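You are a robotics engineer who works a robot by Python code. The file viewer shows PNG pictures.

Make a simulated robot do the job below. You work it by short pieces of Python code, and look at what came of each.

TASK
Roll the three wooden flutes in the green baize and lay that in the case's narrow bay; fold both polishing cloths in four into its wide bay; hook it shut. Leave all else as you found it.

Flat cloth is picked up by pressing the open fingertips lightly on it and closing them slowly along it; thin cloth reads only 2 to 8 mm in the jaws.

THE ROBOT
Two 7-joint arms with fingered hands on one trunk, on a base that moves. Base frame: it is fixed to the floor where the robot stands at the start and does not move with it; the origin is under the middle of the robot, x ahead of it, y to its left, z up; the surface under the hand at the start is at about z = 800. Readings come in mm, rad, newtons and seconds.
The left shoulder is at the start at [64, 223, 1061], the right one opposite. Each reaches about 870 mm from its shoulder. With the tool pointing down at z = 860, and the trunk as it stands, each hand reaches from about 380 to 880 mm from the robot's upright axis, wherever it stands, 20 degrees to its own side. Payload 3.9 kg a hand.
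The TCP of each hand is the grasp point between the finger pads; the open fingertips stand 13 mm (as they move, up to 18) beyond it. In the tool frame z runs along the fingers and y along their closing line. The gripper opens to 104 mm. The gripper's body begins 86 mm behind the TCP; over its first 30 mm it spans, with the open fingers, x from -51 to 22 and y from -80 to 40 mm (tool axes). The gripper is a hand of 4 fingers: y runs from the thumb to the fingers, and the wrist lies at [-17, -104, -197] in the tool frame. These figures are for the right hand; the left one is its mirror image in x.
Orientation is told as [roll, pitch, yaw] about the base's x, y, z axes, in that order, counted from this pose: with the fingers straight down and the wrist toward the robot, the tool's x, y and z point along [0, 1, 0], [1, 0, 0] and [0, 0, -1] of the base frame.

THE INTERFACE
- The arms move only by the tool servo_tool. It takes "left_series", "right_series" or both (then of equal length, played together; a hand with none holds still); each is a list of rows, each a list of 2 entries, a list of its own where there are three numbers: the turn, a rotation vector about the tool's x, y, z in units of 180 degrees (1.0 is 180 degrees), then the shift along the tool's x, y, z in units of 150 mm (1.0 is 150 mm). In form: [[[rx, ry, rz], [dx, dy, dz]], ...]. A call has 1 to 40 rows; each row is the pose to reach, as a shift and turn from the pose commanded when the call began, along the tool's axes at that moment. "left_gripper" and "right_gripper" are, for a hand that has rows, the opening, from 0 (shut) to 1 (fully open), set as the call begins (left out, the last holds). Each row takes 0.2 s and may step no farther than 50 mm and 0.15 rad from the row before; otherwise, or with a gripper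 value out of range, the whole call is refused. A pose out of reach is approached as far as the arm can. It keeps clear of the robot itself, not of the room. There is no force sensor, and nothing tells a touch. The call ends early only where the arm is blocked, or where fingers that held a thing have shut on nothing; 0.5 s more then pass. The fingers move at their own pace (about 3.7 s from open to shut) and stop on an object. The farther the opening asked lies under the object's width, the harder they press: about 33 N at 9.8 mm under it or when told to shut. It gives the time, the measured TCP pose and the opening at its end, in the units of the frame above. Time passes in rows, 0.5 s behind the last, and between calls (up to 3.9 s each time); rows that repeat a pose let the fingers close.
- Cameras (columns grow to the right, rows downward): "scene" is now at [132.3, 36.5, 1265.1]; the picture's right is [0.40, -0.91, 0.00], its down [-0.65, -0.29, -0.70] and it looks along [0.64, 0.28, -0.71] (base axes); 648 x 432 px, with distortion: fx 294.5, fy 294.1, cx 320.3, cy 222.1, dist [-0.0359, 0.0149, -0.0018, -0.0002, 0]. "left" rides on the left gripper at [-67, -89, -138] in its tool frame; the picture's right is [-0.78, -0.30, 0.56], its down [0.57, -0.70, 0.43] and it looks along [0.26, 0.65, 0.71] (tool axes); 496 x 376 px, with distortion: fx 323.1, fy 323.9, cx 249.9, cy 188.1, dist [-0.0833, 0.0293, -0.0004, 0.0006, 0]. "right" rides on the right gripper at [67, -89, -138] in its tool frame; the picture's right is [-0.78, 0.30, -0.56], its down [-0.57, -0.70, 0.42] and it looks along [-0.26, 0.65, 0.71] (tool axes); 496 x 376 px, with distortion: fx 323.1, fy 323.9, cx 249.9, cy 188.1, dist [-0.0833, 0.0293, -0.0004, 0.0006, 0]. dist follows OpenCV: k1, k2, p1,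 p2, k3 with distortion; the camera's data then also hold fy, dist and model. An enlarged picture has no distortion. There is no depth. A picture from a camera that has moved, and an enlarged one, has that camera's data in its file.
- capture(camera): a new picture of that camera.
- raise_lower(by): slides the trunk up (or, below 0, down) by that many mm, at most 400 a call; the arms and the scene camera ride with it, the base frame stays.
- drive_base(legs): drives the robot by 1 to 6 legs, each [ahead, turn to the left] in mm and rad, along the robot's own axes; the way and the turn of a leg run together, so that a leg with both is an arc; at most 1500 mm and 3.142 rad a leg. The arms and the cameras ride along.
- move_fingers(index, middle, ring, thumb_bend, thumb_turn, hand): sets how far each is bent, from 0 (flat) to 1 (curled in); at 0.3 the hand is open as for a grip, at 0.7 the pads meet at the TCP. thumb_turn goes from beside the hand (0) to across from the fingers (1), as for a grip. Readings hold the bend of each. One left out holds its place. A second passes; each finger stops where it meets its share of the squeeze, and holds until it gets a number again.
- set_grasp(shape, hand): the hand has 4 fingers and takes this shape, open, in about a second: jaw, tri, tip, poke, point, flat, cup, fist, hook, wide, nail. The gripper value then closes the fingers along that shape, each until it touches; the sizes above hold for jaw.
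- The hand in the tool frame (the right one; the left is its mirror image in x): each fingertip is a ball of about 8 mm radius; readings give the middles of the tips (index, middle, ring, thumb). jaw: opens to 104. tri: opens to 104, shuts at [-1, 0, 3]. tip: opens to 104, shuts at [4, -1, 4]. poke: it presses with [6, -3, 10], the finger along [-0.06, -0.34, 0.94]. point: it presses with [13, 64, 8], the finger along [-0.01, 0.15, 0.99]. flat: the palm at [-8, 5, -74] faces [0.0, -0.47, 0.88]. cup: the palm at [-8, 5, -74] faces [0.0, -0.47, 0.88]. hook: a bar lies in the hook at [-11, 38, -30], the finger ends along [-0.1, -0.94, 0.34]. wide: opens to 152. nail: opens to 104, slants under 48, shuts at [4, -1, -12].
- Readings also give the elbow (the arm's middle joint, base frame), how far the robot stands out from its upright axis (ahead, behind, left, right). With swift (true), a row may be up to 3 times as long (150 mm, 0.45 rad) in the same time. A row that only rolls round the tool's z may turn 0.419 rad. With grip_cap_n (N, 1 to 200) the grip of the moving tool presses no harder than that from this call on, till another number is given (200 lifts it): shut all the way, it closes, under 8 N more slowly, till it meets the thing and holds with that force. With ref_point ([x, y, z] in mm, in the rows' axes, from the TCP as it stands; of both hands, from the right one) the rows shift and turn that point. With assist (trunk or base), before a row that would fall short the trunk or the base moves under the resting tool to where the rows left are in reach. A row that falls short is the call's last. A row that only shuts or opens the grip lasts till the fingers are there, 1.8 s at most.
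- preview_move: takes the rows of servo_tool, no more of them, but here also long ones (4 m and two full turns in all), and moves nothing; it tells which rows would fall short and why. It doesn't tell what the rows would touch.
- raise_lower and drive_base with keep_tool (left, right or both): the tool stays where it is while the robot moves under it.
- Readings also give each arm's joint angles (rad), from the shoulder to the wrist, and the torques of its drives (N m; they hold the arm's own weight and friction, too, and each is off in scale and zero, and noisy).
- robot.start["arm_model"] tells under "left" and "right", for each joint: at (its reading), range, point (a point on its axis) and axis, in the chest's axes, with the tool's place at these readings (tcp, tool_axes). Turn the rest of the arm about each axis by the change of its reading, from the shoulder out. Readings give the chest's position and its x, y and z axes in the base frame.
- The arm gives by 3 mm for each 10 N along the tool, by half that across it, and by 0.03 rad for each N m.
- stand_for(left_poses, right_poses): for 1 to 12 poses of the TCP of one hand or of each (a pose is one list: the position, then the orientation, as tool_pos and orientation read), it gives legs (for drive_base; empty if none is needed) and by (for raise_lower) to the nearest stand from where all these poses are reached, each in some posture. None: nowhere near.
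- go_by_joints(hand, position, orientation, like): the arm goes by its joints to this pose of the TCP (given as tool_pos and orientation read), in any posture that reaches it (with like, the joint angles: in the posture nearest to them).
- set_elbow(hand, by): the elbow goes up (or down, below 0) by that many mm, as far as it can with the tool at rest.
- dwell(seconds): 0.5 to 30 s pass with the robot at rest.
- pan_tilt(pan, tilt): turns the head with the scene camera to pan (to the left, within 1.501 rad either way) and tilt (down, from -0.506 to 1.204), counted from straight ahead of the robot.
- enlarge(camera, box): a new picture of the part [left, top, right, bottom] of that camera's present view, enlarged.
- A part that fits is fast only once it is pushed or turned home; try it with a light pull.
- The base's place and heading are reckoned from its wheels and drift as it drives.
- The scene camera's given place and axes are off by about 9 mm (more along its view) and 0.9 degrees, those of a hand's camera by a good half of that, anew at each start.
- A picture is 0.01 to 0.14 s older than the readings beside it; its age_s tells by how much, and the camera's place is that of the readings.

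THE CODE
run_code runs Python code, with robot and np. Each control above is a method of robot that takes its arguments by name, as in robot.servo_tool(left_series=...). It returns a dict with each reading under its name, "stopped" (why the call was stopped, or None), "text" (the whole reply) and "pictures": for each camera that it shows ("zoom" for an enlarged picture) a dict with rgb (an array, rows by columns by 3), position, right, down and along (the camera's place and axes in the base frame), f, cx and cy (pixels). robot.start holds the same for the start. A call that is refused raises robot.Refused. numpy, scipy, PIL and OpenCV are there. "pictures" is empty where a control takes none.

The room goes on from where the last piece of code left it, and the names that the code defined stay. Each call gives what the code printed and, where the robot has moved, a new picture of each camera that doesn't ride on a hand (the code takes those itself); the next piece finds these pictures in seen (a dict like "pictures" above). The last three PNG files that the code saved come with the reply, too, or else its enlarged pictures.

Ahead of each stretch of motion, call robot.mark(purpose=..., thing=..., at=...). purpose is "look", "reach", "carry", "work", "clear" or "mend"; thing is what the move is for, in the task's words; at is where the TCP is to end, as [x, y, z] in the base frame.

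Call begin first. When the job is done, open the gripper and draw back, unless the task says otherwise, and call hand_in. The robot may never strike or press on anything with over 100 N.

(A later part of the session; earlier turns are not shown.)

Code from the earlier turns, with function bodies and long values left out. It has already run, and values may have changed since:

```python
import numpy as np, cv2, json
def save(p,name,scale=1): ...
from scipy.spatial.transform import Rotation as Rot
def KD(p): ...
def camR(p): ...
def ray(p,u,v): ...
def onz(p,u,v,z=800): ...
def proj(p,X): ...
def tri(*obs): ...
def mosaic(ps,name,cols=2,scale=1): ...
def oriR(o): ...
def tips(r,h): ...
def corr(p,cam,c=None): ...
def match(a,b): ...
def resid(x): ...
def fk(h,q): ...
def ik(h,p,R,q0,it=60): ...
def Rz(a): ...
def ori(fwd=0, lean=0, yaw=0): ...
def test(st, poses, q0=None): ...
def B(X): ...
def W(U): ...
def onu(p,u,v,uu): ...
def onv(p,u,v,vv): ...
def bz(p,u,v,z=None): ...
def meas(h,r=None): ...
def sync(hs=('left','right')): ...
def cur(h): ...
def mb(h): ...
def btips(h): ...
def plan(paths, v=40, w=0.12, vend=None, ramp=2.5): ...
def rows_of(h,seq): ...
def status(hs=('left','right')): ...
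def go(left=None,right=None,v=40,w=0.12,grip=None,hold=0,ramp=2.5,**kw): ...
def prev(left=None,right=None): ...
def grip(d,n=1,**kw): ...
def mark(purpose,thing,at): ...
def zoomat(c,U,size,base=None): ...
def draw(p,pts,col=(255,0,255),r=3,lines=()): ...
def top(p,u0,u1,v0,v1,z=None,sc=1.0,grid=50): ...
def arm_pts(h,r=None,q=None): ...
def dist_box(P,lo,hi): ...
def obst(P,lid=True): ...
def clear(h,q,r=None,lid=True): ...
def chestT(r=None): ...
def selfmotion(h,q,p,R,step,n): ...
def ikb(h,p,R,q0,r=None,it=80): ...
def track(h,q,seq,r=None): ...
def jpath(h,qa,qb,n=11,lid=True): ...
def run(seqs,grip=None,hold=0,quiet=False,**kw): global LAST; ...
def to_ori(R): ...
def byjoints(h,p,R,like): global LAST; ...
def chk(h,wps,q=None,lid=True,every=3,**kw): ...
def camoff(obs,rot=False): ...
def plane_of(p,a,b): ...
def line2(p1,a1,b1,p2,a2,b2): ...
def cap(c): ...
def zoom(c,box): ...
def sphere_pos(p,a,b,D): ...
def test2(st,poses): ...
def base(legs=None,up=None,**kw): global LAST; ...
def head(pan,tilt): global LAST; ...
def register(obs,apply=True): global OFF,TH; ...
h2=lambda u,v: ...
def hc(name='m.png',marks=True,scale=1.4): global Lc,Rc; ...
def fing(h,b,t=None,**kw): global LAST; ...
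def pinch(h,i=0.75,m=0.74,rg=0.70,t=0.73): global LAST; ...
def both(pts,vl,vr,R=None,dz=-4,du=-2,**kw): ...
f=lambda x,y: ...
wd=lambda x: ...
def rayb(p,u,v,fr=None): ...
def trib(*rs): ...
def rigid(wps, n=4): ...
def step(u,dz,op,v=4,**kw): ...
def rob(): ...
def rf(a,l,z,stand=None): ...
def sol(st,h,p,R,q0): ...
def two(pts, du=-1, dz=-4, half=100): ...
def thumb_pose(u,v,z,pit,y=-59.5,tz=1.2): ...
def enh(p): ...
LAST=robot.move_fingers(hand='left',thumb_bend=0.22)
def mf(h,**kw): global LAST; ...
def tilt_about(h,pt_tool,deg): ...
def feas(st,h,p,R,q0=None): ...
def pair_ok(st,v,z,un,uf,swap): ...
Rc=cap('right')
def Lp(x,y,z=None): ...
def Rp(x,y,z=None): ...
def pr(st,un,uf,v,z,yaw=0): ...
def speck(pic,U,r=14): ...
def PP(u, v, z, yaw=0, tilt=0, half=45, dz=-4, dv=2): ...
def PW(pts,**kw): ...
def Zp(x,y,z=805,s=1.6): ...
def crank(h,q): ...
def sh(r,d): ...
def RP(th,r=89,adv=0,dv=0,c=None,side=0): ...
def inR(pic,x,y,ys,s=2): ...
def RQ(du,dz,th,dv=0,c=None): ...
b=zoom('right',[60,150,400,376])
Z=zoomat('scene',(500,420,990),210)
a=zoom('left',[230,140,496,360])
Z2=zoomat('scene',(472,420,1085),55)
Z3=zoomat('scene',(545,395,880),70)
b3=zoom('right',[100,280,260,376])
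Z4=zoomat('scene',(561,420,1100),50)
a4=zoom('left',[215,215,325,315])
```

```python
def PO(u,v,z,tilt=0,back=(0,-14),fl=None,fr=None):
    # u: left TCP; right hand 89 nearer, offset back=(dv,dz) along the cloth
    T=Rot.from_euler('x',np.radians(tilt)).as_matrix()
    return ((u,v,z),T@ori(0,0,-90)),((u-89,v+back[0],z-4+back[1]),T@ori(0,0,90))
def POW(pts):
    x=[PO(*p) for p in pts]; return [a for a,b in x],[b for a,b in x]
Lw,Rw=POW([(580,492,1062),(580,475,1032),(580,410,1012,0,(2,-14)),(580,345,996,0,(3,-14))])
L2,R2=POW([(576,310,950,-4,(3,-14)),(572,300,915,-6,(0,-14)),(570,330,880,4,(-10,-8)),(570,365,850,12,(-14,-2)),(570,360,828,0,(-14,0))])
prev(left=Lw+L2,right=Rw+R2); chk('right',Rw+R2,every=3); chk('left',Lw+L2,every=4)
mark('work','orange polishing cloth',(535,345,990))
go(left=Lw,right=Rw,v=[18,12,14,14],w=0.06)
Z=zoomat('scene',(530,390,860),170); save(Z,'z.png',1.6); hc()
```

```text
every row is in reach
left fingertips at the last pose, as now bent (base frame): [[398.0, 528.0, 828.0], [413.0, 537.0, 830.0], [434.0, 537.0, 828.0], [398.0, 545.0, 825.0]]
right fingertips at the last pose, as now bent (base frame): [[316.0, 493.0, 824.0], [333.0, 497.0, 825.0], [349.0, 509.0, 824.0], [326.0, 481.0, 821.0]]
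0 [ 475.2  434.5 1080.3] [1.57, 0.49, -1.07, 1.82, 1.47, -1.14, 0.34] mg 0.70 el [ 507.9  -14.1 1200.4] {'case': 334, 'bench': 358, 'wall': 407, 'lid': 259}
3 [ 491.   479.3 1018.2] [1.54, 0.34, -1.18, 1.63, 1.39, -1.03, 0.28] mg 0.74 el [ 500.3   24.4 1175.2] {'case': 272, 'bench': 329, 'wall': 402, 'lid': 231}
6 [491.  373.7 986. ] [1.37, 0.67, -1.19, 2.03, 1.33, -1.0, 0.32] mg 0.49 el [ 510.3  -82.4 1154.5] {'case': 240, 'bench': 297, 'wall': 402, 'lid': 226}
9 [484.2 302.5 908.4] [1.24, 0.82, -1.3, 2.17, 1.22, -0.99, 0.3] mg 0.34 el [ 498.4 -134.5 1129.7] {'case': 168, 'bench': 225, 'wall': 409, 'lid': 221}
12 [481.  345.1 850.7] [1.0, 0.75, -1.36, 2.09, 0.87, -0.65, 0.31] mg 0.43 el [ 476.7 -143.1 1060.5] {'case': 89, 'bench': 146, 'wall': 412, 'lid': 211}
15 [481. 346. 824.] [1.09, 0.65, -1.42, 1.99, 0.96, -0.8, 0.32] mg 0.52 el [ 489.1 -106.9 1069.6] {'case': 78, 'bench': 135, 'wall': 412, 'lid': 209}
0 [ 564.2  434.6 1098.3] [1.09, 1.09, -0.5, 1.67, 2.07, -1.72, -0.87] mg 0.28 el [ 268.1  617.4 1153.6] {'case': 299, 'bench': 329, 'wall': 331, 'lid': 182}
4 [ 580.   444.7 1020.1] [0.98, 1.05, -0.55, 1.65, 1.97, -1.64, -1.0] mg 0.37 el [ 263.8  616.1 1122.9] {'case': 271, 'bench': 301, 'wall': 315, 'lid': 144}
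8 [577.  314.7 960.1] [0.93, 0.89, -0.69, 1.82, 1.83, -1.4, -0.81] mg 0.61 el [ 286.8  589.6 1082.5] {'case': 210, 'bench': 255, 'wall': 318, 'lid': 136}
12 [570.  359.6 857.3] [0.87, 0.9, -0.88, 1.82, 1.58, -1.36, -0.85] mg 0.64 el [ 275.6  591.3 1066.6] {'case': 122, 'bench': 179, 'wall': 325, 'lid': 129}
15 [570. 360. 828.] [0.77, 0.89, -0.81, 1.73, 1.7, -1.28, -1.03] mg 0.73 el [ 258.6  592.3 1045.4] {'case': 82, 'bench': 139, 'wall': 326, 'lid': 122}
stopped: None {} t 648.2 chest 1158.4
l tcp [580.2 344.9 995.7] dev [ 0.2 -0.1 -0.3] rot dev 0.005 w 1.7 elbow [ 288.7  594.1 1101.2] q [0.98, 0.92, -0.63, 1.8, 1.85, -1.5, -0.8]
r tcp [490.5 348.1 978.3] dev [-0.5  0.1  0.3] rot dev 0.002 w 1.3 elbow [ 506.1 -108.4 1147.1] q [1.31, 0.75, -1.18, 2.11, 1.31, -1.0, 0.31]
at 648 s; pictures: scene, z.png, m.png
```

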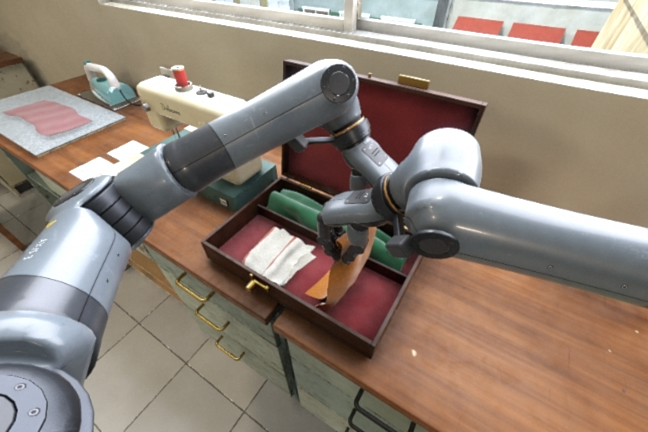

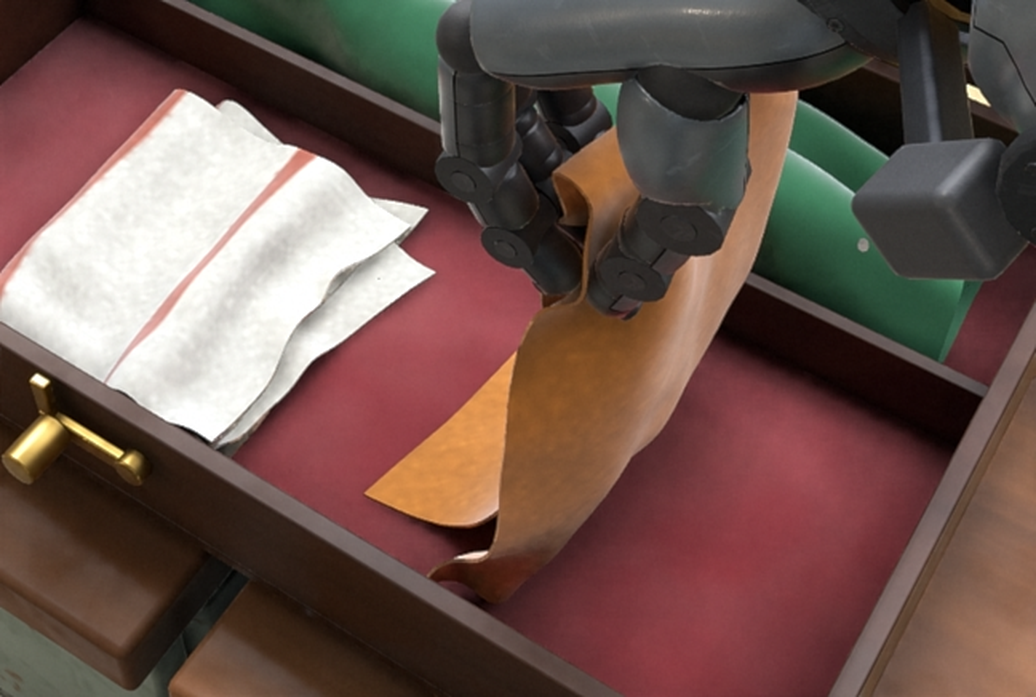

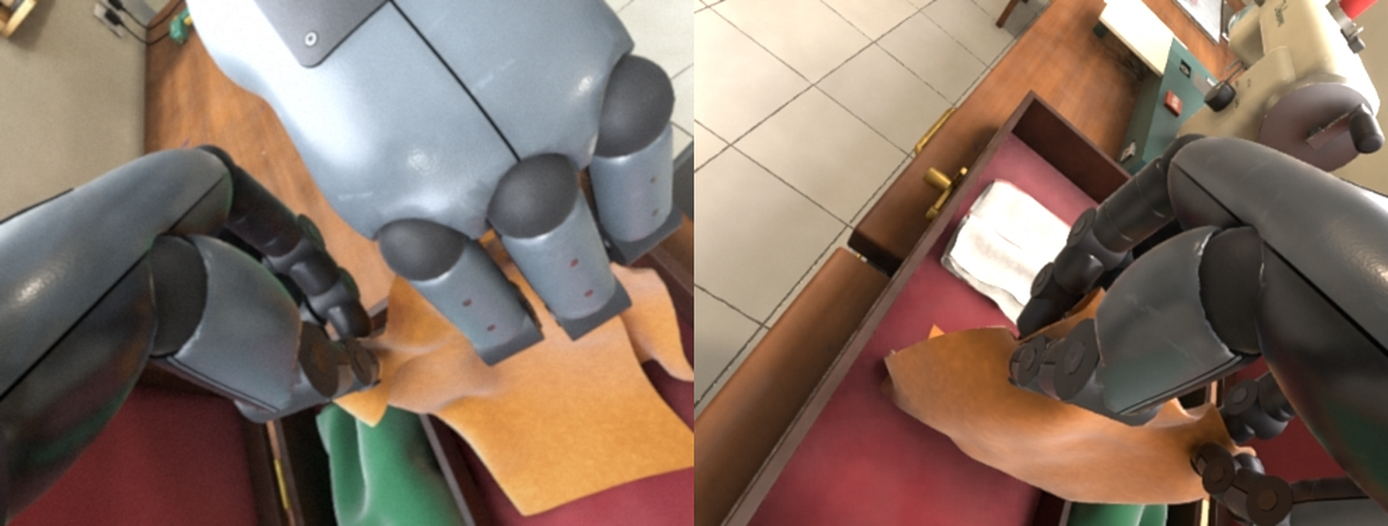

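```python
print('U near',Zp(365,493,807),trib(rayb(Z,365/1.6,493/1.6),rayb(Rc,(934-694)/1.4,324/1.4)))
print('T near',Zp(430,575,807),trib(rayb(Z,430/1.6,575/1.6),rayb(Rc,(884-694)/1.4,358/1.4)),Lp(690,380,812))
print('T bend',Zp(497,602,807))
print('far',Lp(525,515,812),'edge',Lp(690,467,812),Lp(450,425,830))
a=zoom('left',[290,170,496,376]); save(a,'a.png',1.7)
Z2=zoomat('scene',(480,375,820),70); save(Z2,'z2.png',1.5)
```

```text
U near [479.6 421.6 807. ] (array([477. , 419. , 810.9]), [1.2, 1.2])
T near [465.6 384.8 807. ] (array([458.4, 376.6, 819.8]), [4.2, 4.2]) [464.8 379.7 812. ]
T bend [469.6 360.3 807. ]
far [588.7 402.7 812. ] edge [494.3 417.3 812. ] [602.3 337.8 830. ]
at 648 s; pictures: a.png, z2.png
```

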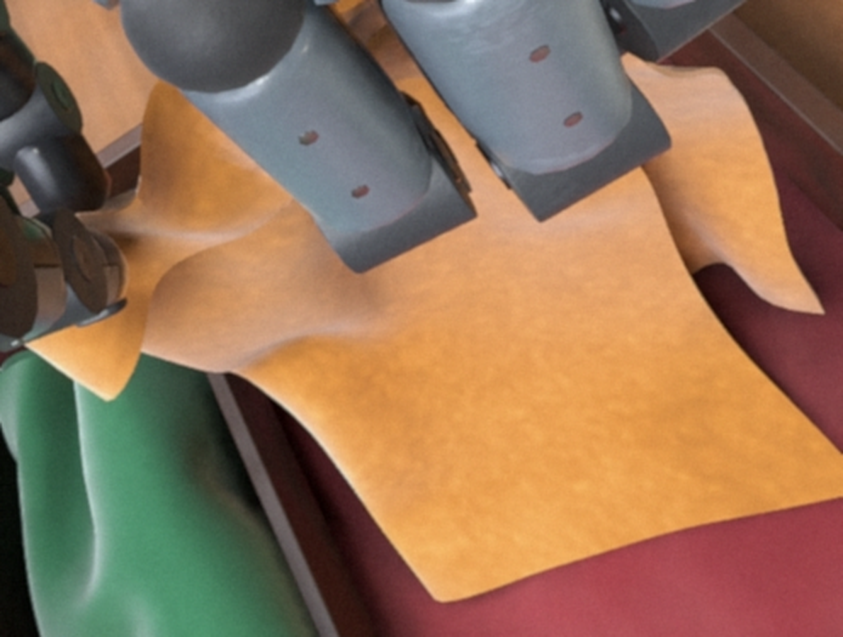

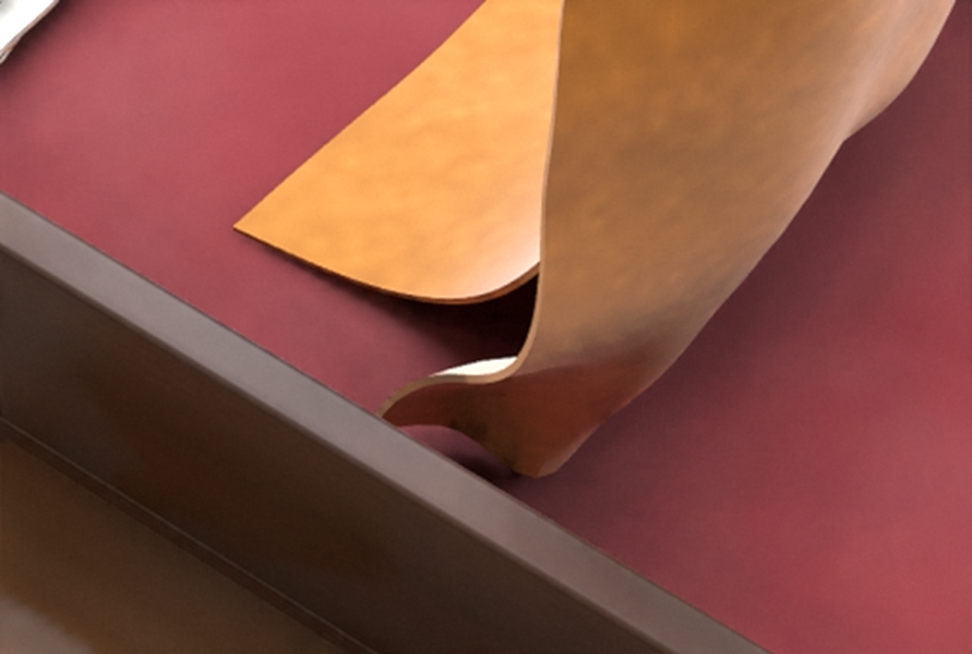

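```python
mark('work','orange polishing cloth',(525,360,850))
Lw,Rw=POW([(579,314,965,-3,(3,-14)),(575,301,932,-3,(0,-14)),(572,322,897,3,(-9,-11)),(570,350,870,9,(-16,-5)),(570,366,853,12,(-18,-1))])
go(left=Lw,right=Rw,v=13,w=0.06)
Z=zoomat('scene',(525,350,840),140); save(Z,'z.png',1.6); hc()
```

```text
stopped: None {} t 651.9 chest 1157.0
l tcp [569.8 365.9 853.2] dev [-0.2 -0.1  0.2] rot dev 0.003 w 1.7 elbow [ 273.9  590.9 1064.1] q [0.86, 0.9, -0.87, 1.82, 1.56, -1.38, -0.86]
r tcp [480.8 348.2 848. ] dev [-0.2  0.2  0. ] rot dev 0.002 w 1.3 elbow [ 472.1 -144.1 1050. ] q [0.96, 0.74, -1.34, 2.08, 0.86, -0.64, 0.3]
at 652 s; pictures: scene, z.png, m.png
```

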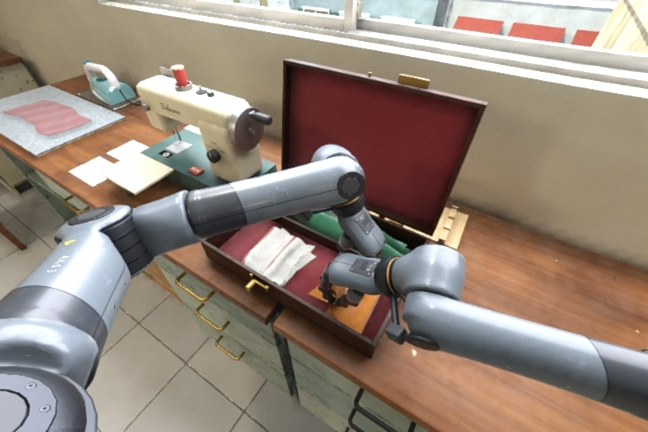

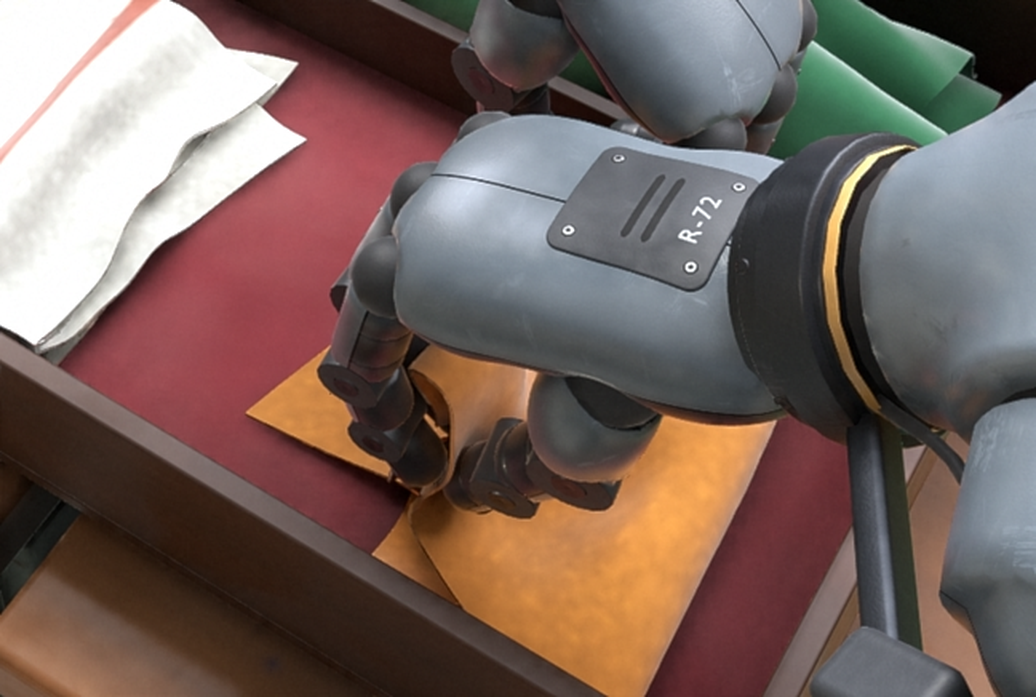

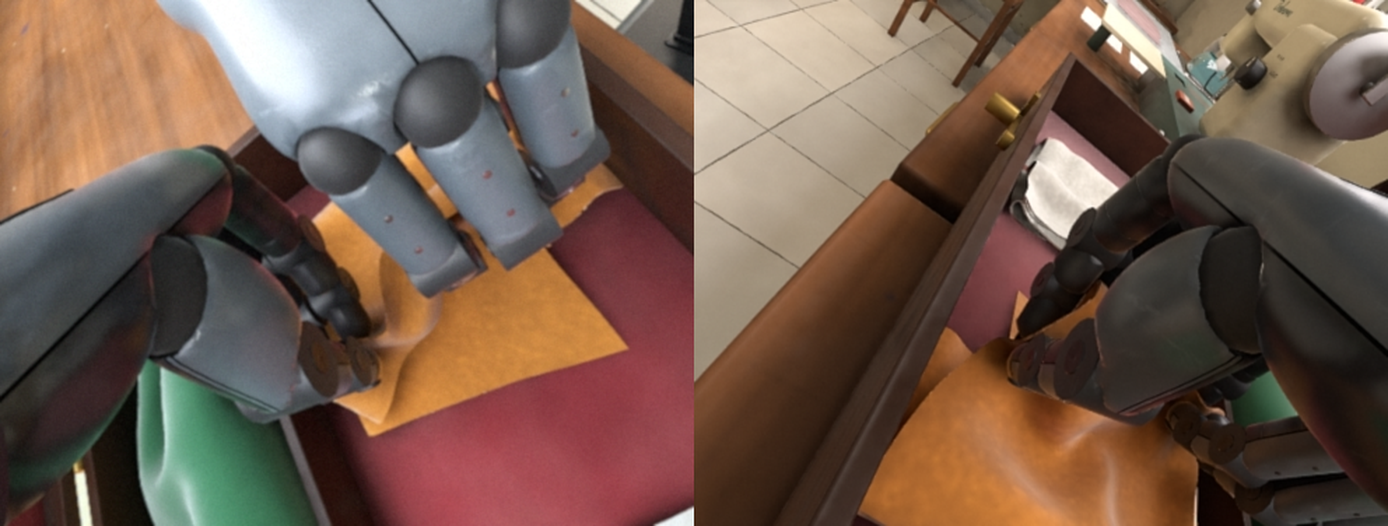

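```python
print('U near',Zp(247,412,807),Lp(627,349,812),'far',Lp(370,436,812),'T near',Zp(372,554,807),Lp(622,186,812),Rp(946,329,808))
print('fold',Zp(648,692,817),Zp(773,425,817))
print('T top near edge',Zp(460,605,825),Zp(412,510,835))
Z2=zoomat('scene',(475,350,830),70); save(Z2,'z2.png',1.5)
a=zoom('left',[220,100,480,330]); save(a,'a.png',1.8)
```

```text
U near [482.5 414.3 807. ] [484.1 414.7 812. ] far [591.8 393.2 812. ] T near [464.6 360.2 807. ] [446.5 362.3 812. ] [451.2 361.2 808. ]
fold [466.3 277.2 817. ] [554.9 282.8 817. ]
T top near edge [457.  328.4 825. ] [468.7 350.5 835. ]
at 652 s; pictures: z2.png, a.png
```

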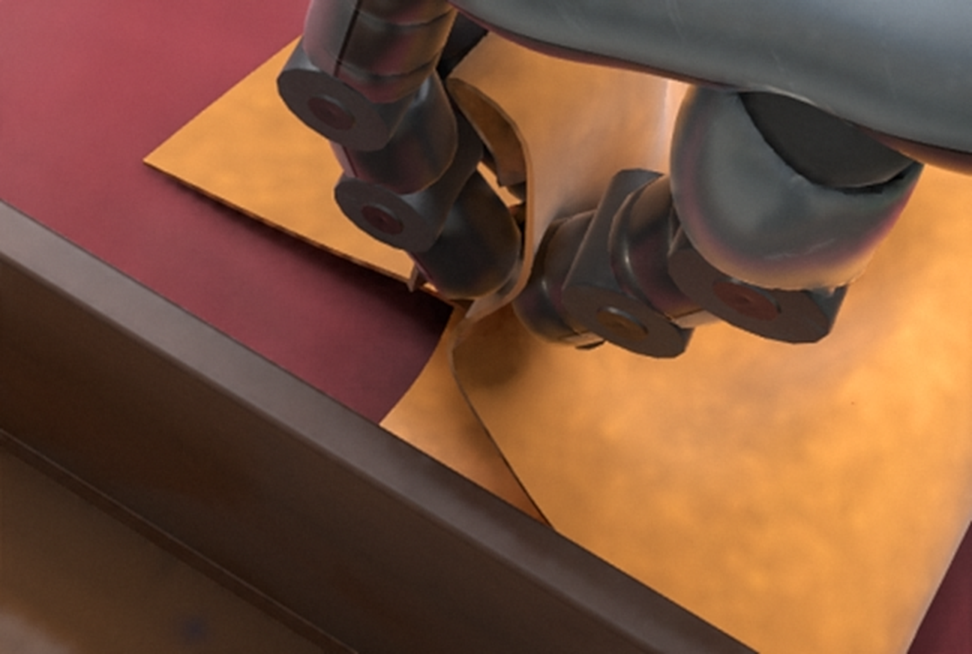

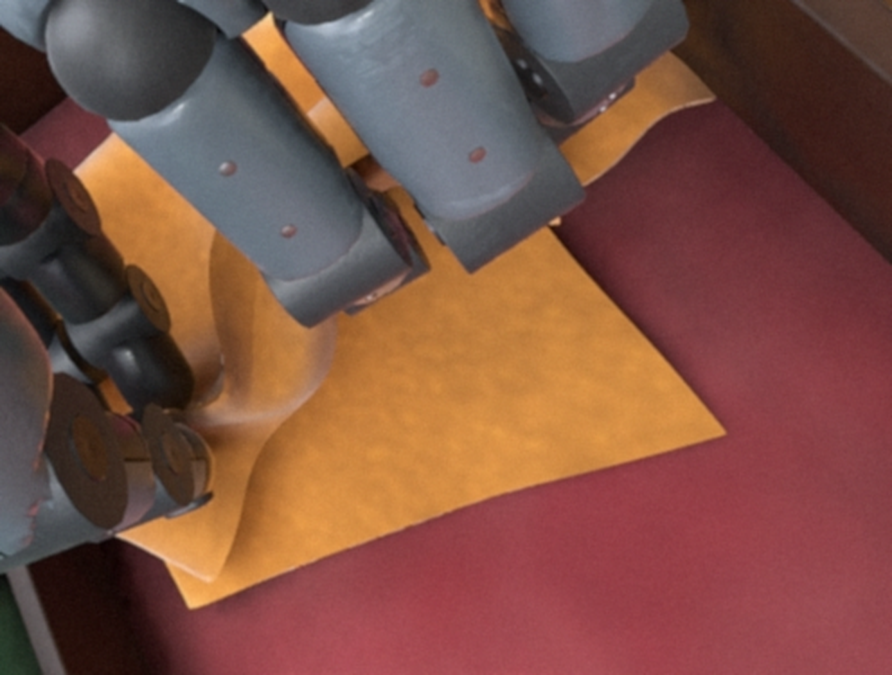

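```python
mark('mend','orange polishing cloth',(520,380,1100))
Lw,Rw=POW([(571,348,875,8,(-15,-6)),(574,325,925,0,(-4,-13)),(576,345,1010,0,(0,-14)),(575,385,1105,0,(0,-14))])
go(left=Lw,right=Rw,v=18,w=0.06)
Z=zoomat('scene',(510,390,990),210); save(Z,'z.png',1.6); hc()
```

```text
stopped: None {} t 656.1 chest 1159.9
l tcp [ 575.2  385.3 1105.3] dev [0.2 0.3 0.3] rot dev 0.003 w 1.7 elbow [ 294.2  599.5 1150.1] q [1.13, 0.99, -0.52, 1.69, 2.01, -1.7, -0.77]
r tcp [ 486.3  385.2 1086.7] dev [ 0.3  0.2 -0.3] rot dev 0.004 w 1.3 elbow [ 510.8  -63.4 1203. ] q [1.52, 0.65, -1.04, 1.96, 1.52, -1.14, 0.32]
at 658 s; pictures: scene, z.png, m.png
```

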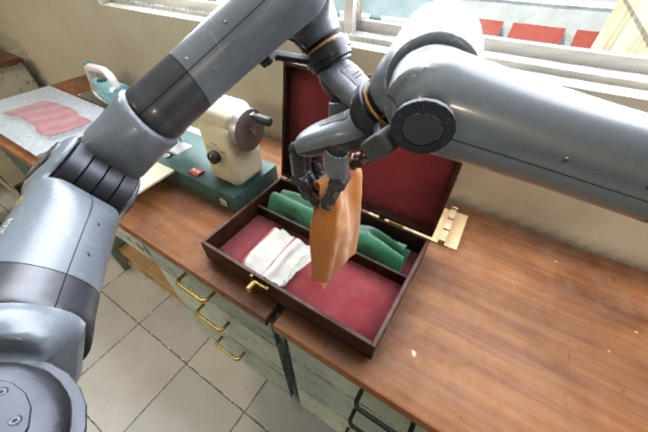

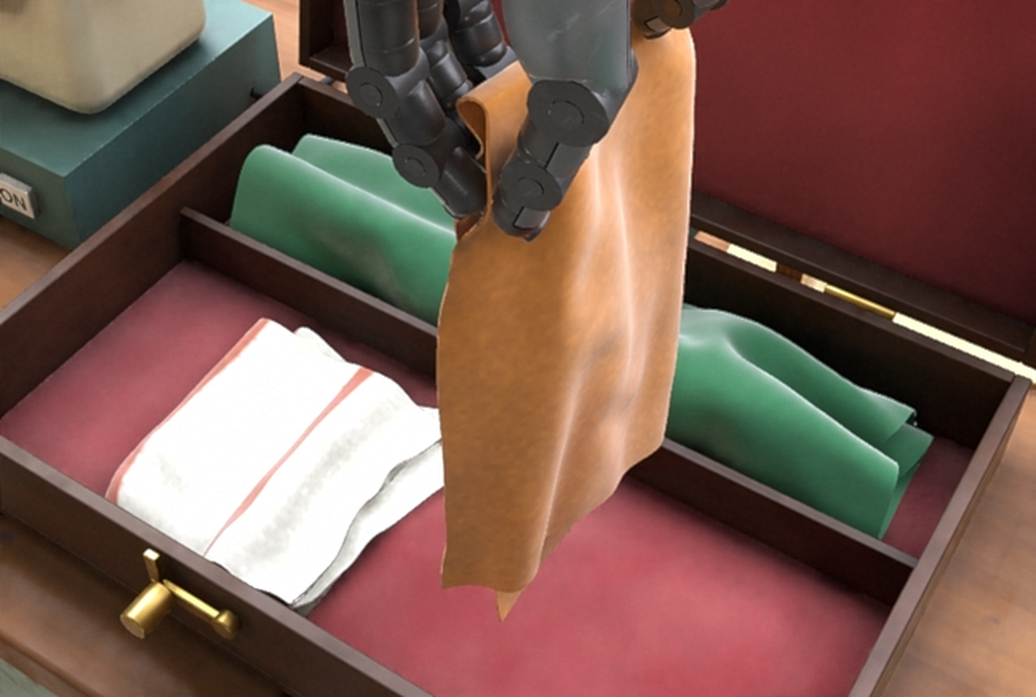

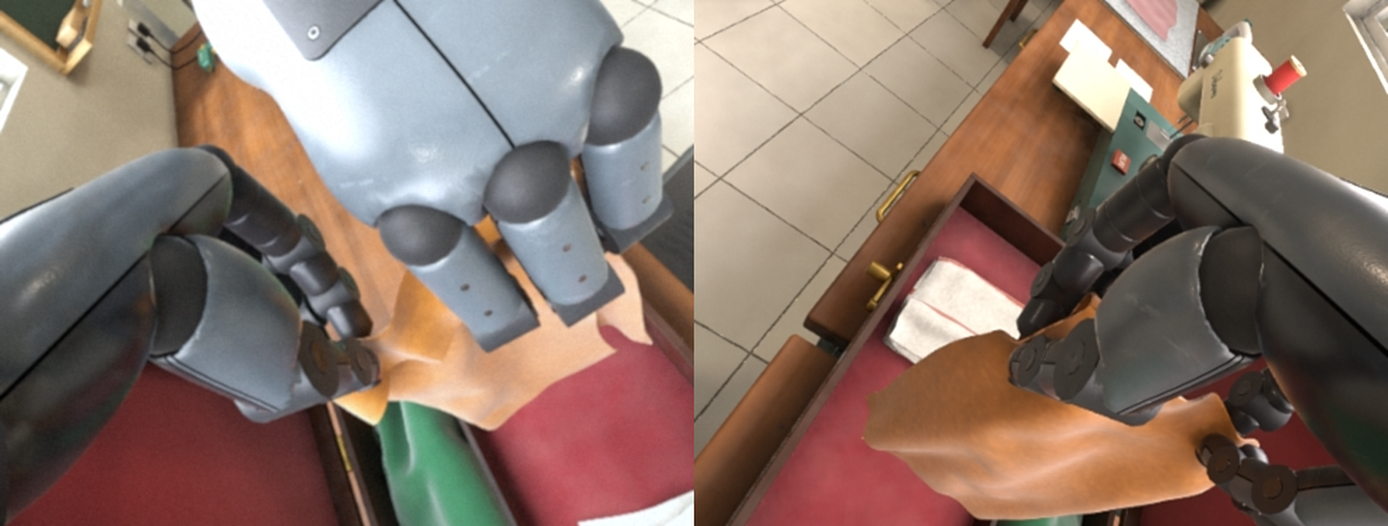

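```python
mark('mend','orange polishing cloth',(600,110,820))
base(legs=[[0,-0.47]])
head(0.15,0.85)
S=cap('scene'); save(S,'s.png',2)
obs=[]
for U in [(880.4,-36.5),(764,-183.5),(489.3,179.7)]:
    z=zoomat('scene',(U[0],U[1],797),45); x,y,s=speck(z,U,150); print(U,x,y,s,bz(z,x,y)); obs.append((z,x,y,U))
```

```text
None
robot [ 81.  133.7] heading -0.228 chest 1160.0 [630.0, 240.0, 480.0, 350.0]
(880.4, -36.5) 249.95074278174812 209.27397566765512 118.81580233578144 [883.1 -21.1 797. ]
(764, -183.5) 245.95134768334316 195.83591665758968 106.1679530657963 [ 772.  -171.5  797. ]
(489.3, 179.7) 282.9927939921558 224.4856283842784 108.28408010330469 [488.1 185.8 797. ]
at 664 s; pictures: scene, s.png
```

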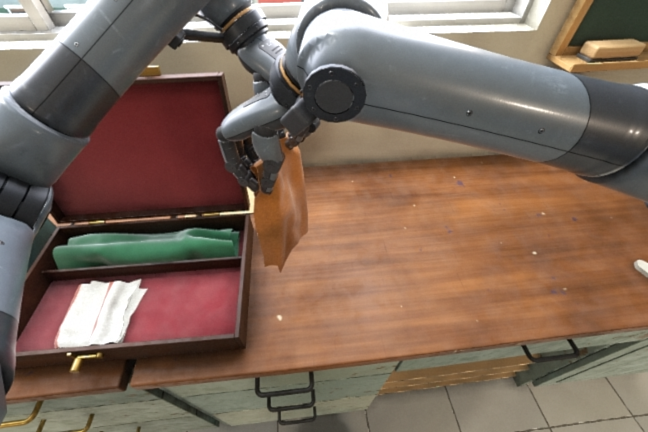

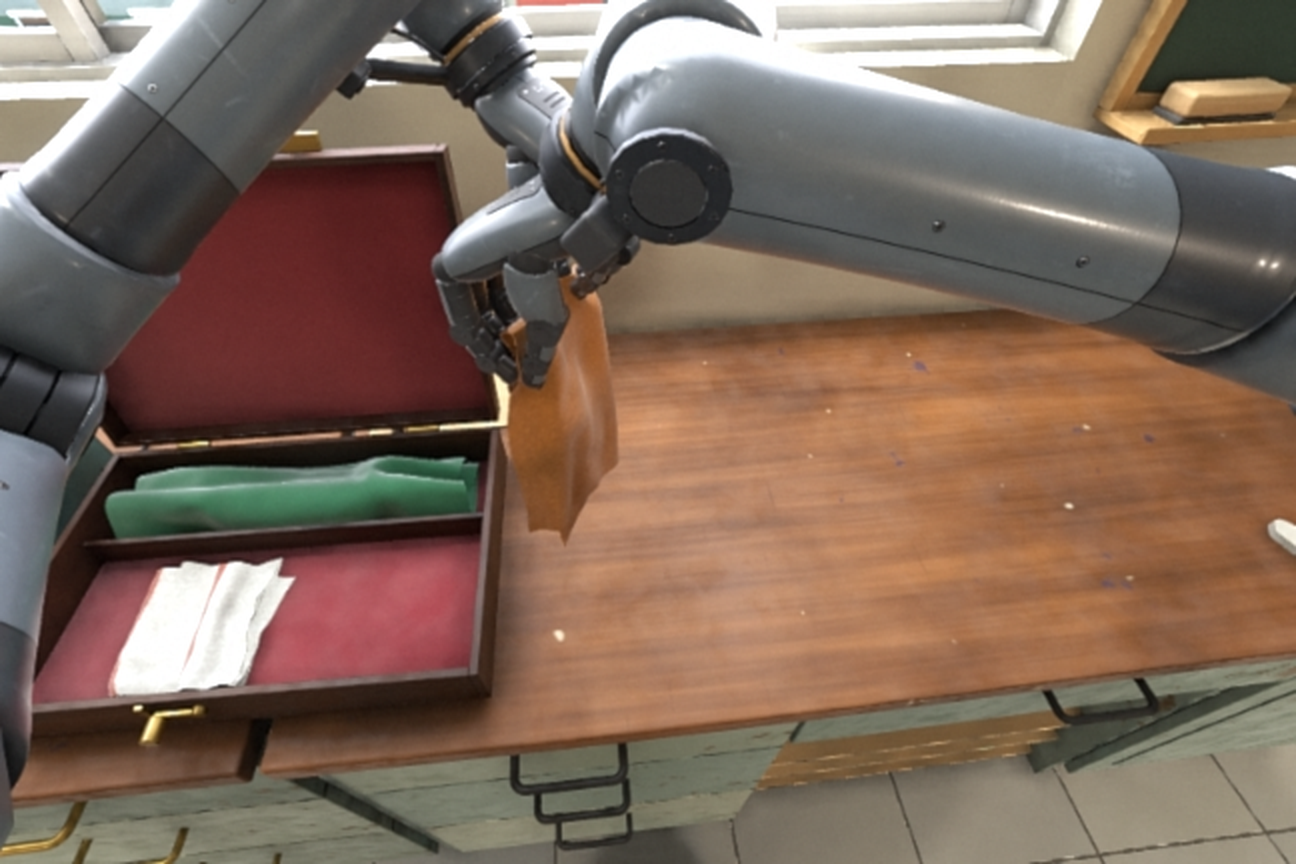

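```python
register(obs); print(rob(),cur('left')[0],cur('right')[0])
def POy(u,v,z,yaw):
    Q=Rz(np.radians(yaw)); return ((u,v,z),Q@ori(0,0,-90)),(np.array([u,v,z-18])+Q@[-89,0,0],Q@ori(0,0,90))
l0,r0=POy(640,0,1085,-8)
Lw,Rw=POW([(640,-70,1035),(640,-10,985,3,(-4,-13)),(640,65,905,8,(-10,-10)),(640,118,845,12,(-14,-2))])
Lw=[l0]+Lw; Rw=[r0]+Rw
chk('left',Lw,every=4); chk('right',Rw,every=4); prev(left=Lw,right=Rw)
go(left=Lw,right=Rw,v=[24,18,16,16,14],w=0.08)
Z=zoomat('scene',(590,10,820),200); save(Z,'z.png',1.6); hc()
```

```text
dTH 0.0240 OFF [-6.1 -2.3  0. ] scale 0.9998 res [[-1.0, -0.2], [0.9, -0.2], [0.1, 0.4]]
(array([ 81.3, 137.7]), np.float64(-0.2523386987567922)) [ 636.1  134.1 1105.1] [ 556.9  174.8 1086.4]
0 [ 636.8  118.2 1104.8] [1.15, 0.96, -0.53, 1.69, 1.98, -1.66, -0.72] mg 0.34 el [ 489.2  446.6 1150.4] {'case': 251, 'bench': 308, 'wall': 214, 'lid': 119}
4 [ 640.  -29. 1073.] [1.28, 0.71, -0.78, 1.65, 1.63, -1.35, -0.27] mg 0.65 el [ 512.   367.3 1147.4] {'case': 248, 'bench': 305, 'wall': 245, 'lid': 192}
8 [640.    5.9 969.5] [1.11, 0.79, -0.88, 1.78, 1.49, -1.24, -0.22] mg 0.74 el [ 497.6  404.6 1107.6] {'case': 209, 'bench': 266, 'wall': 253, 'lid': 147}
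12 [640.  107.6 857.1] [0.89, 0.96, -0.96, 1.86, 1.42, -1.17, -0.35] mg 0.65 el [ 463.5  466.8 1080.1] {'case': 148, 'bench': 179, 'wall': 253, 'lid': 84}
13 [640. 118. 845.] [0.87, 0.97, -0.97, 1.86, 1.41, -1.16, -0.37] mg 0.65 el [ 460.   471.4 1077.8] {'case': 134, 'bench': 167, 'wall': 253, 'lid': 78}
0 [ 556.2  159.5 1086.2] [1.5, 0.69, -1.02, 1.98, 1.56, -1.15, 0.25] mg 0.54 el [ 366.1 -245.6 1199.6] {'case': 371, 'bench': 358, 'wall': 375, 'lid': 258}
4 [ 551.9   15.1 1067.6] [1.27, 0.97, -0.83, 1.97, 1.93, -1.29, -0.42] mg 0.54 el [ 302.1 -320.6 1173.3] {'case': 430, 'bench': 339, 'wall': 357, 'lid': 339}
8 [551.  -33.5 983.3] [1.08, 1.02, -0.85, 1.93, 1.95, -1.28, -0.76] mg 0.58 el [ 275.6 -336.8 1133.3] {'case': 407, 'bench': 291, 'wall': 344, 'lid': 367}
12 [551.   72.3 872.4] [0.96, 0.76, -1.03, 1.87, 1.74, -1.01, -0.76] mg 0.64 el [ 301.6 -293.8 1065.1] {'case': 266, 'bench': 169, 'wall': 344, 'lid': 283}
14 [551. 104. 839.] [0.93, 0.67, -1.08, 1.81, 1.7, -0.93, -0.79] mg 0.71 el [ 307.2 -274.6 1043.1] {'case': 225, 'bench': 131, 'wall': 344, 'lid': 259}
every row is in reach
left fingertips at the last pose, as now bent (base frame): [[543.0, 333.0, 844.0], [559.0, 342.0, 847.0], [579.0, 343.0, 843.0], [543.0, 350.0, 844.0]]
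right fingertips at the last pose, as now bent (base frame): [[462.0, 296.0, 840.0], [480.0, 300.0, 841.0], [495.0, 313.0, 841.0], [473.0, 285.0, 834.0]]
stopped: None {} t 671.1 chest 1159.2
l tcp [640.2 118.  845.2] dev [0.2 0.  0.2] rot dev 0.006 w 1.7 elbow [ 458.7  471.3 1074.1] q [0.86, 0.96, -0.95, 1.86, 1.4, -1.17, -0.37]
r tcp [551.3 103.9 838.8] dev [ 0.3 -0.1 -0.2] rot dev 0.005 w 1.1 elbow [ 307.1 -273.4 1041.2] q [0.92, 0.67, -1.07, 1.81, 1.68, -0.94, -0.78]
at 673 s; pictures: scene, z.png, m.png
```

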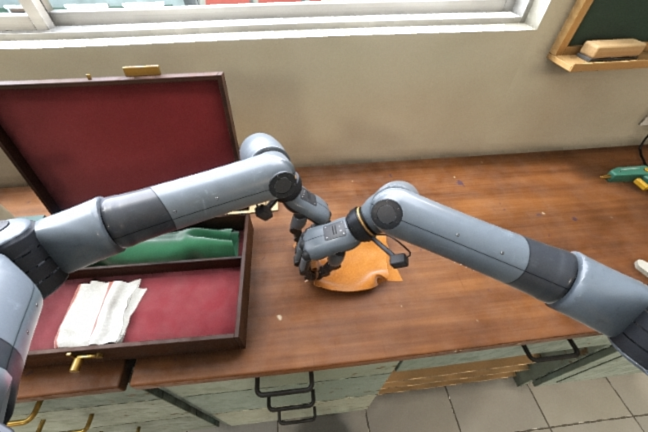

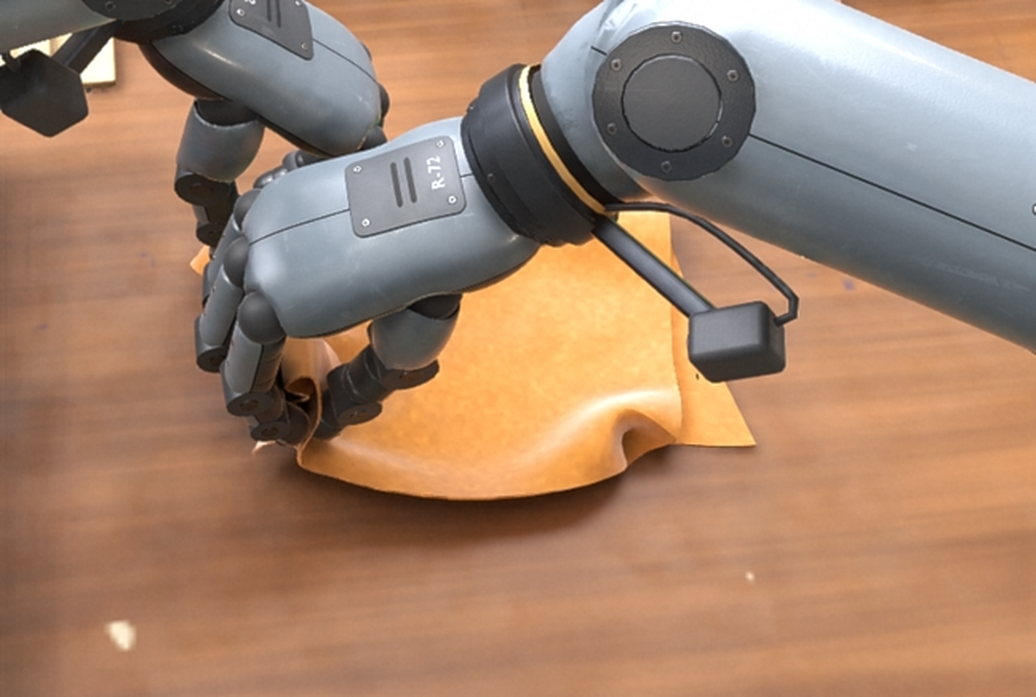

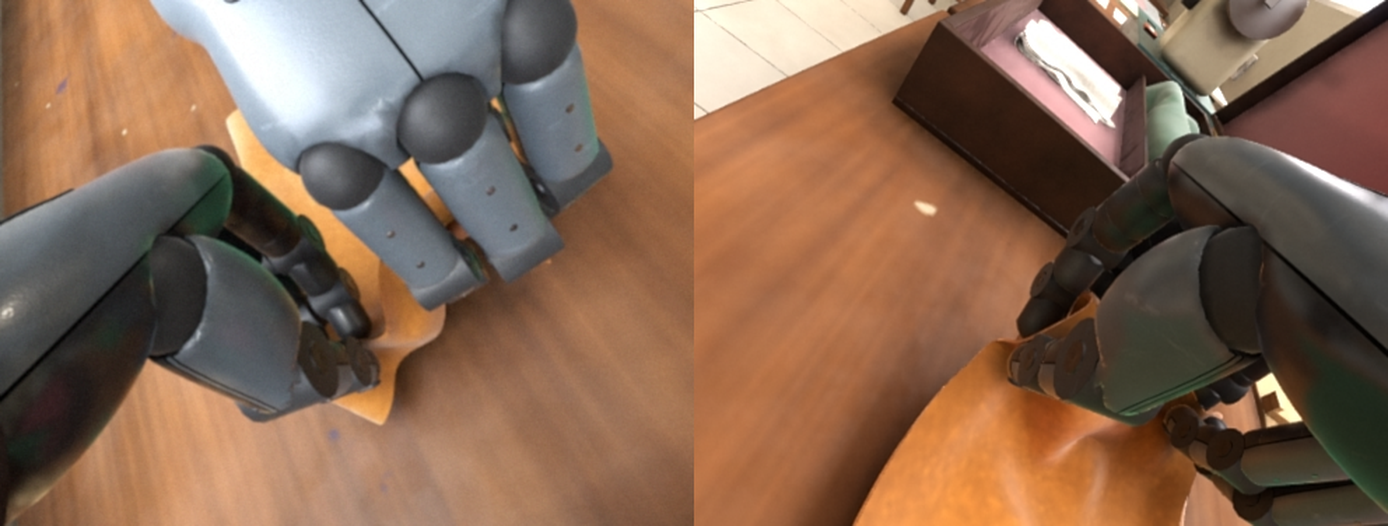

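```python
go(left=[((640,115,830),ori(-5,0,-90)),((640,113,821),ori(0,0,-90))],right=[((551,101,826),ori(5,0,90)),((551,99,817),ori(0.3,0,90))],v=9,w=0.06)
grip({'right':20},n=3)
print(btips('right'))
hc(); Z=zoomat('scene',(555,100,815),75); save(Z,'z.png',1.6)
```

```text
stopped: None {} t 674.4 chest 1159.2
l tcp [640.  113.2 821.1] dev [-0.   0.2  0.1] rot dev 0.002 w 1.7 elbow [ 436.2  490.7 1053.9] q [0.72, 0.99, -0.88, 1.86, 1.48, -0.98, -0.53]
r tcp [551.   99.8 817.3] dev [-0.   0.8  0.3] rot dev 0.003 w 1.1 elbow [ 326.3 -259.2 1053.1] q [1.01, 0.62, -1.18, 1.79, 1.52, -1.0, -0.63]
stopped: None {} t 675.4 chest 1159.2
r tcp [551.   99.5 817.4] dev [-0.   0.5  0.4] rot dev 0.003 w 21.8 elbow [ 325.8 -260.3 1053.1] q [1.01, 0.62, -1.18, 1.79, 1.52, -1.0, -0.63]
[[542.8 117.2 813.4]
 [561.5 117.7 813.2]
 [582.1 117.5 816.7]
 [551.1  80.7 814.3]]
at 675 s; pictures: scene, m.png, z.png
```

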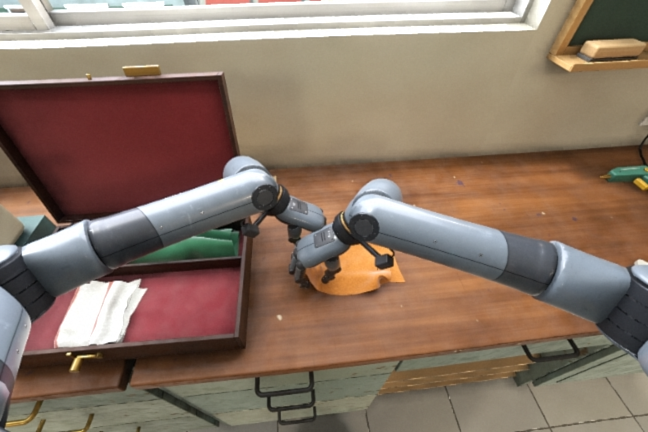

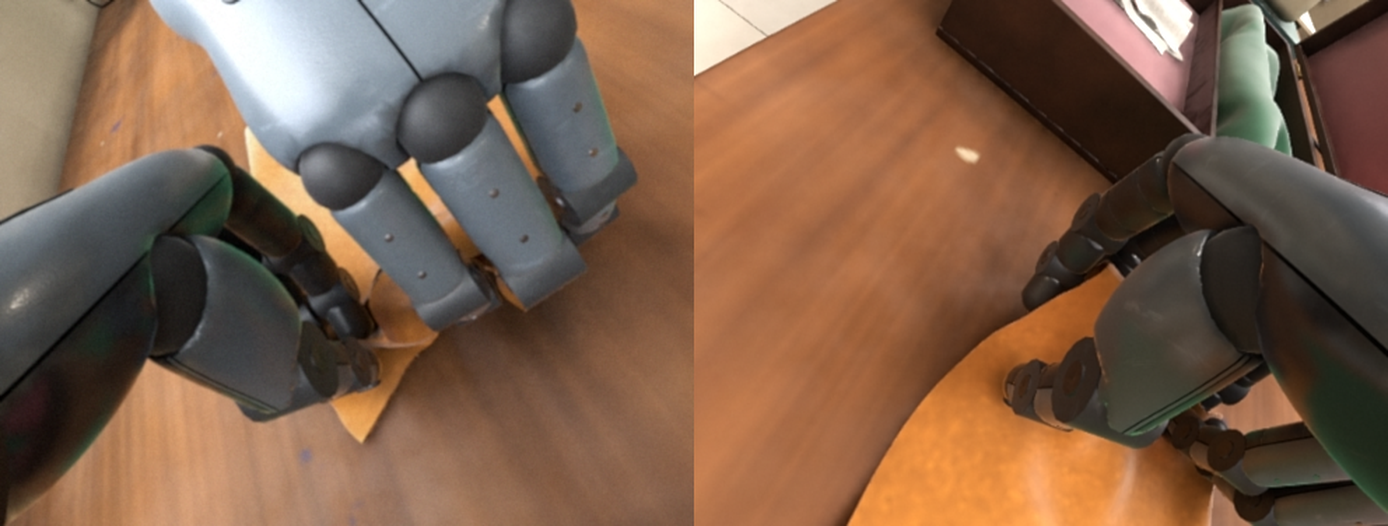

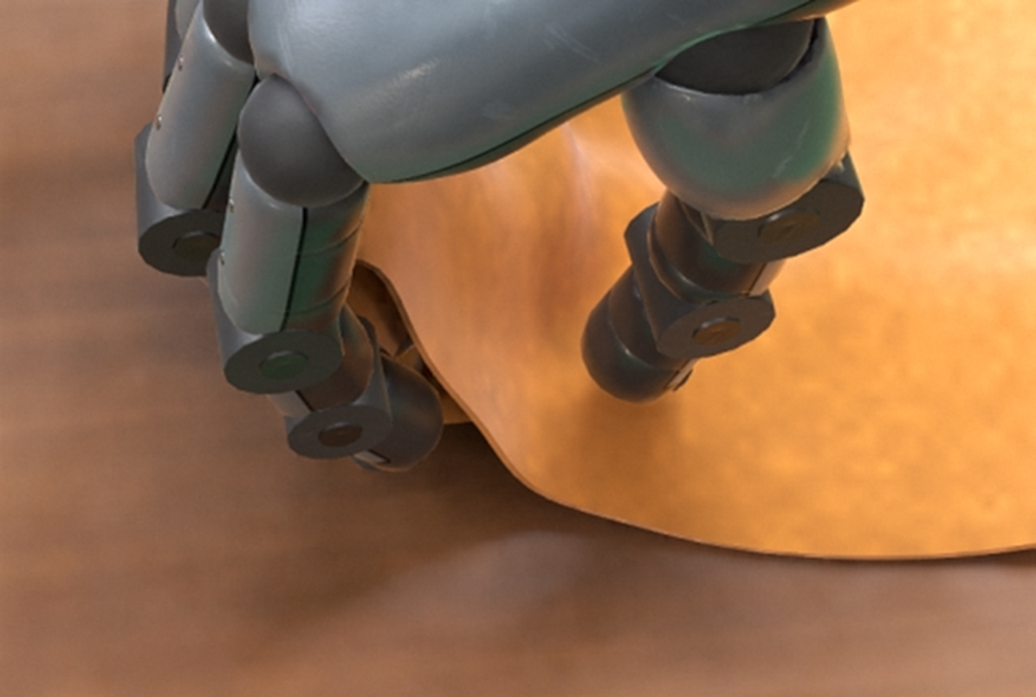

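```python
print('U near edge',Zp(445,421,800),Zp(470,421,800),'index tip seen',Zp(398,428,808))
print('T near edge',Zp(545,497,803),Zp(700,545,801),Zp(1000,548,801))
print('U corner L',Lp(525,310,805),Lp(500,290,805),'hem',Lp(437,333,805),Lp(400,385,805),'far corner',Lp(362,442,806))
print('T edge R',Rp(990,335,803),Rp(905,420,802))
a=zoom('left',[240,170,440,330]); save(a,'a.png',2)
```

```text
U near edge [552.7 111.4 800. ] [552.3 107.5 800. ] index tip seen [547.8 118.7 808. ]
T near edge [536.6  97.5 803. ] [527.2  75.  801. ] [521.9  30.2 801. ]
U corner L [575.9 133.6 805. ] [579.1 121.8 805. ] hem [607.1 122.4 805. ] [629.  132.2 805. ] far corner [651.4 144.  806. ]
T edge R [532.3  97.4 803. ] [518.4  53.3 802. ]
at 675 s; pictures: a.png
```

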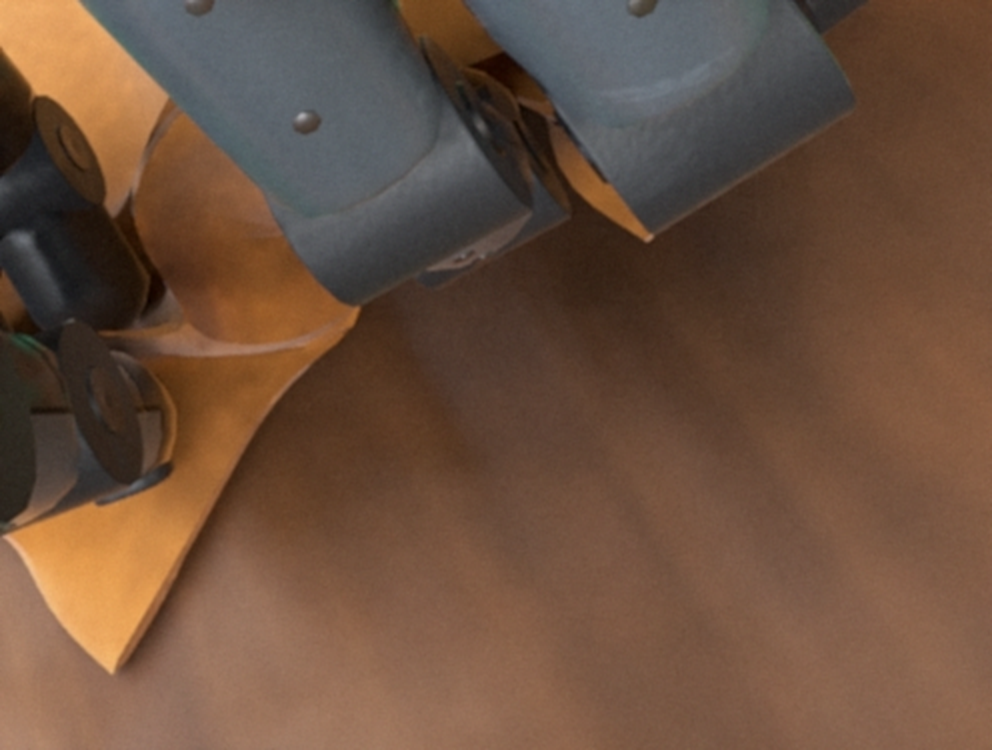

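```python
mf('right',thumb_bend=0.555)
go(right=[((556,100,818),ori(-0.7,0,90)),((556,100,809.8),ori(-0.7,0,90))],v=6,w=0.06)
print(btips('right'))
Z0=zoomat('scene',(555,70,810),110); save(Z0,'z0.png',1.4)
mf('right',thumb_bend=0.38)
print(btips('right'))
Z=zoomat('scene',(555,70,810),110); save(Z,'z.png',1.4); hc()
```

```text
None 32.1 [[8.2, 17.7, 4.1], [-10.5, 18.2, 4.3], [-31.1, 18.0, 0.7], [-0.9, -28.0, 2.4]] [0.62, 0.62, 0.62, 0.58, 1.0] [0.1 0.4 0.5]
stopped: None {} t 677.4 chest 1159.3
r tcp [556.4 100.7 812.4] dev [0.4 0.7 2.6] rot dev 0.002 w 32.8 elbow [ 329.6 -254.1 1053. ] q [1.02, 0.6, -1.19, 1.76, 1.51, -1.0, -0.63]
[[548.2 118.3 808.1]
 [566.9 118.8 807.9]
 [587.5 118.7 811.5]
 [557.6  71.5 809.9]]
None 53.6 [[8.2, 17.7, 4.1], [-10.5, 18.2, 4.3], [-31.1, 18.0, 0.7], [-4.6, -48.9, 3.2]] [0.62, 0.62, 0.62, 0.37, 1.0] [0.7 0.1 1.6]
[[548.5 117.8 807.1]
 [567.2 118.3 806.9]
 [587.8 118.1 810.6]
 [561.3  51.2 808.8]]
at 678 s; pictures: scene, z0.png, z.png, m.png
```

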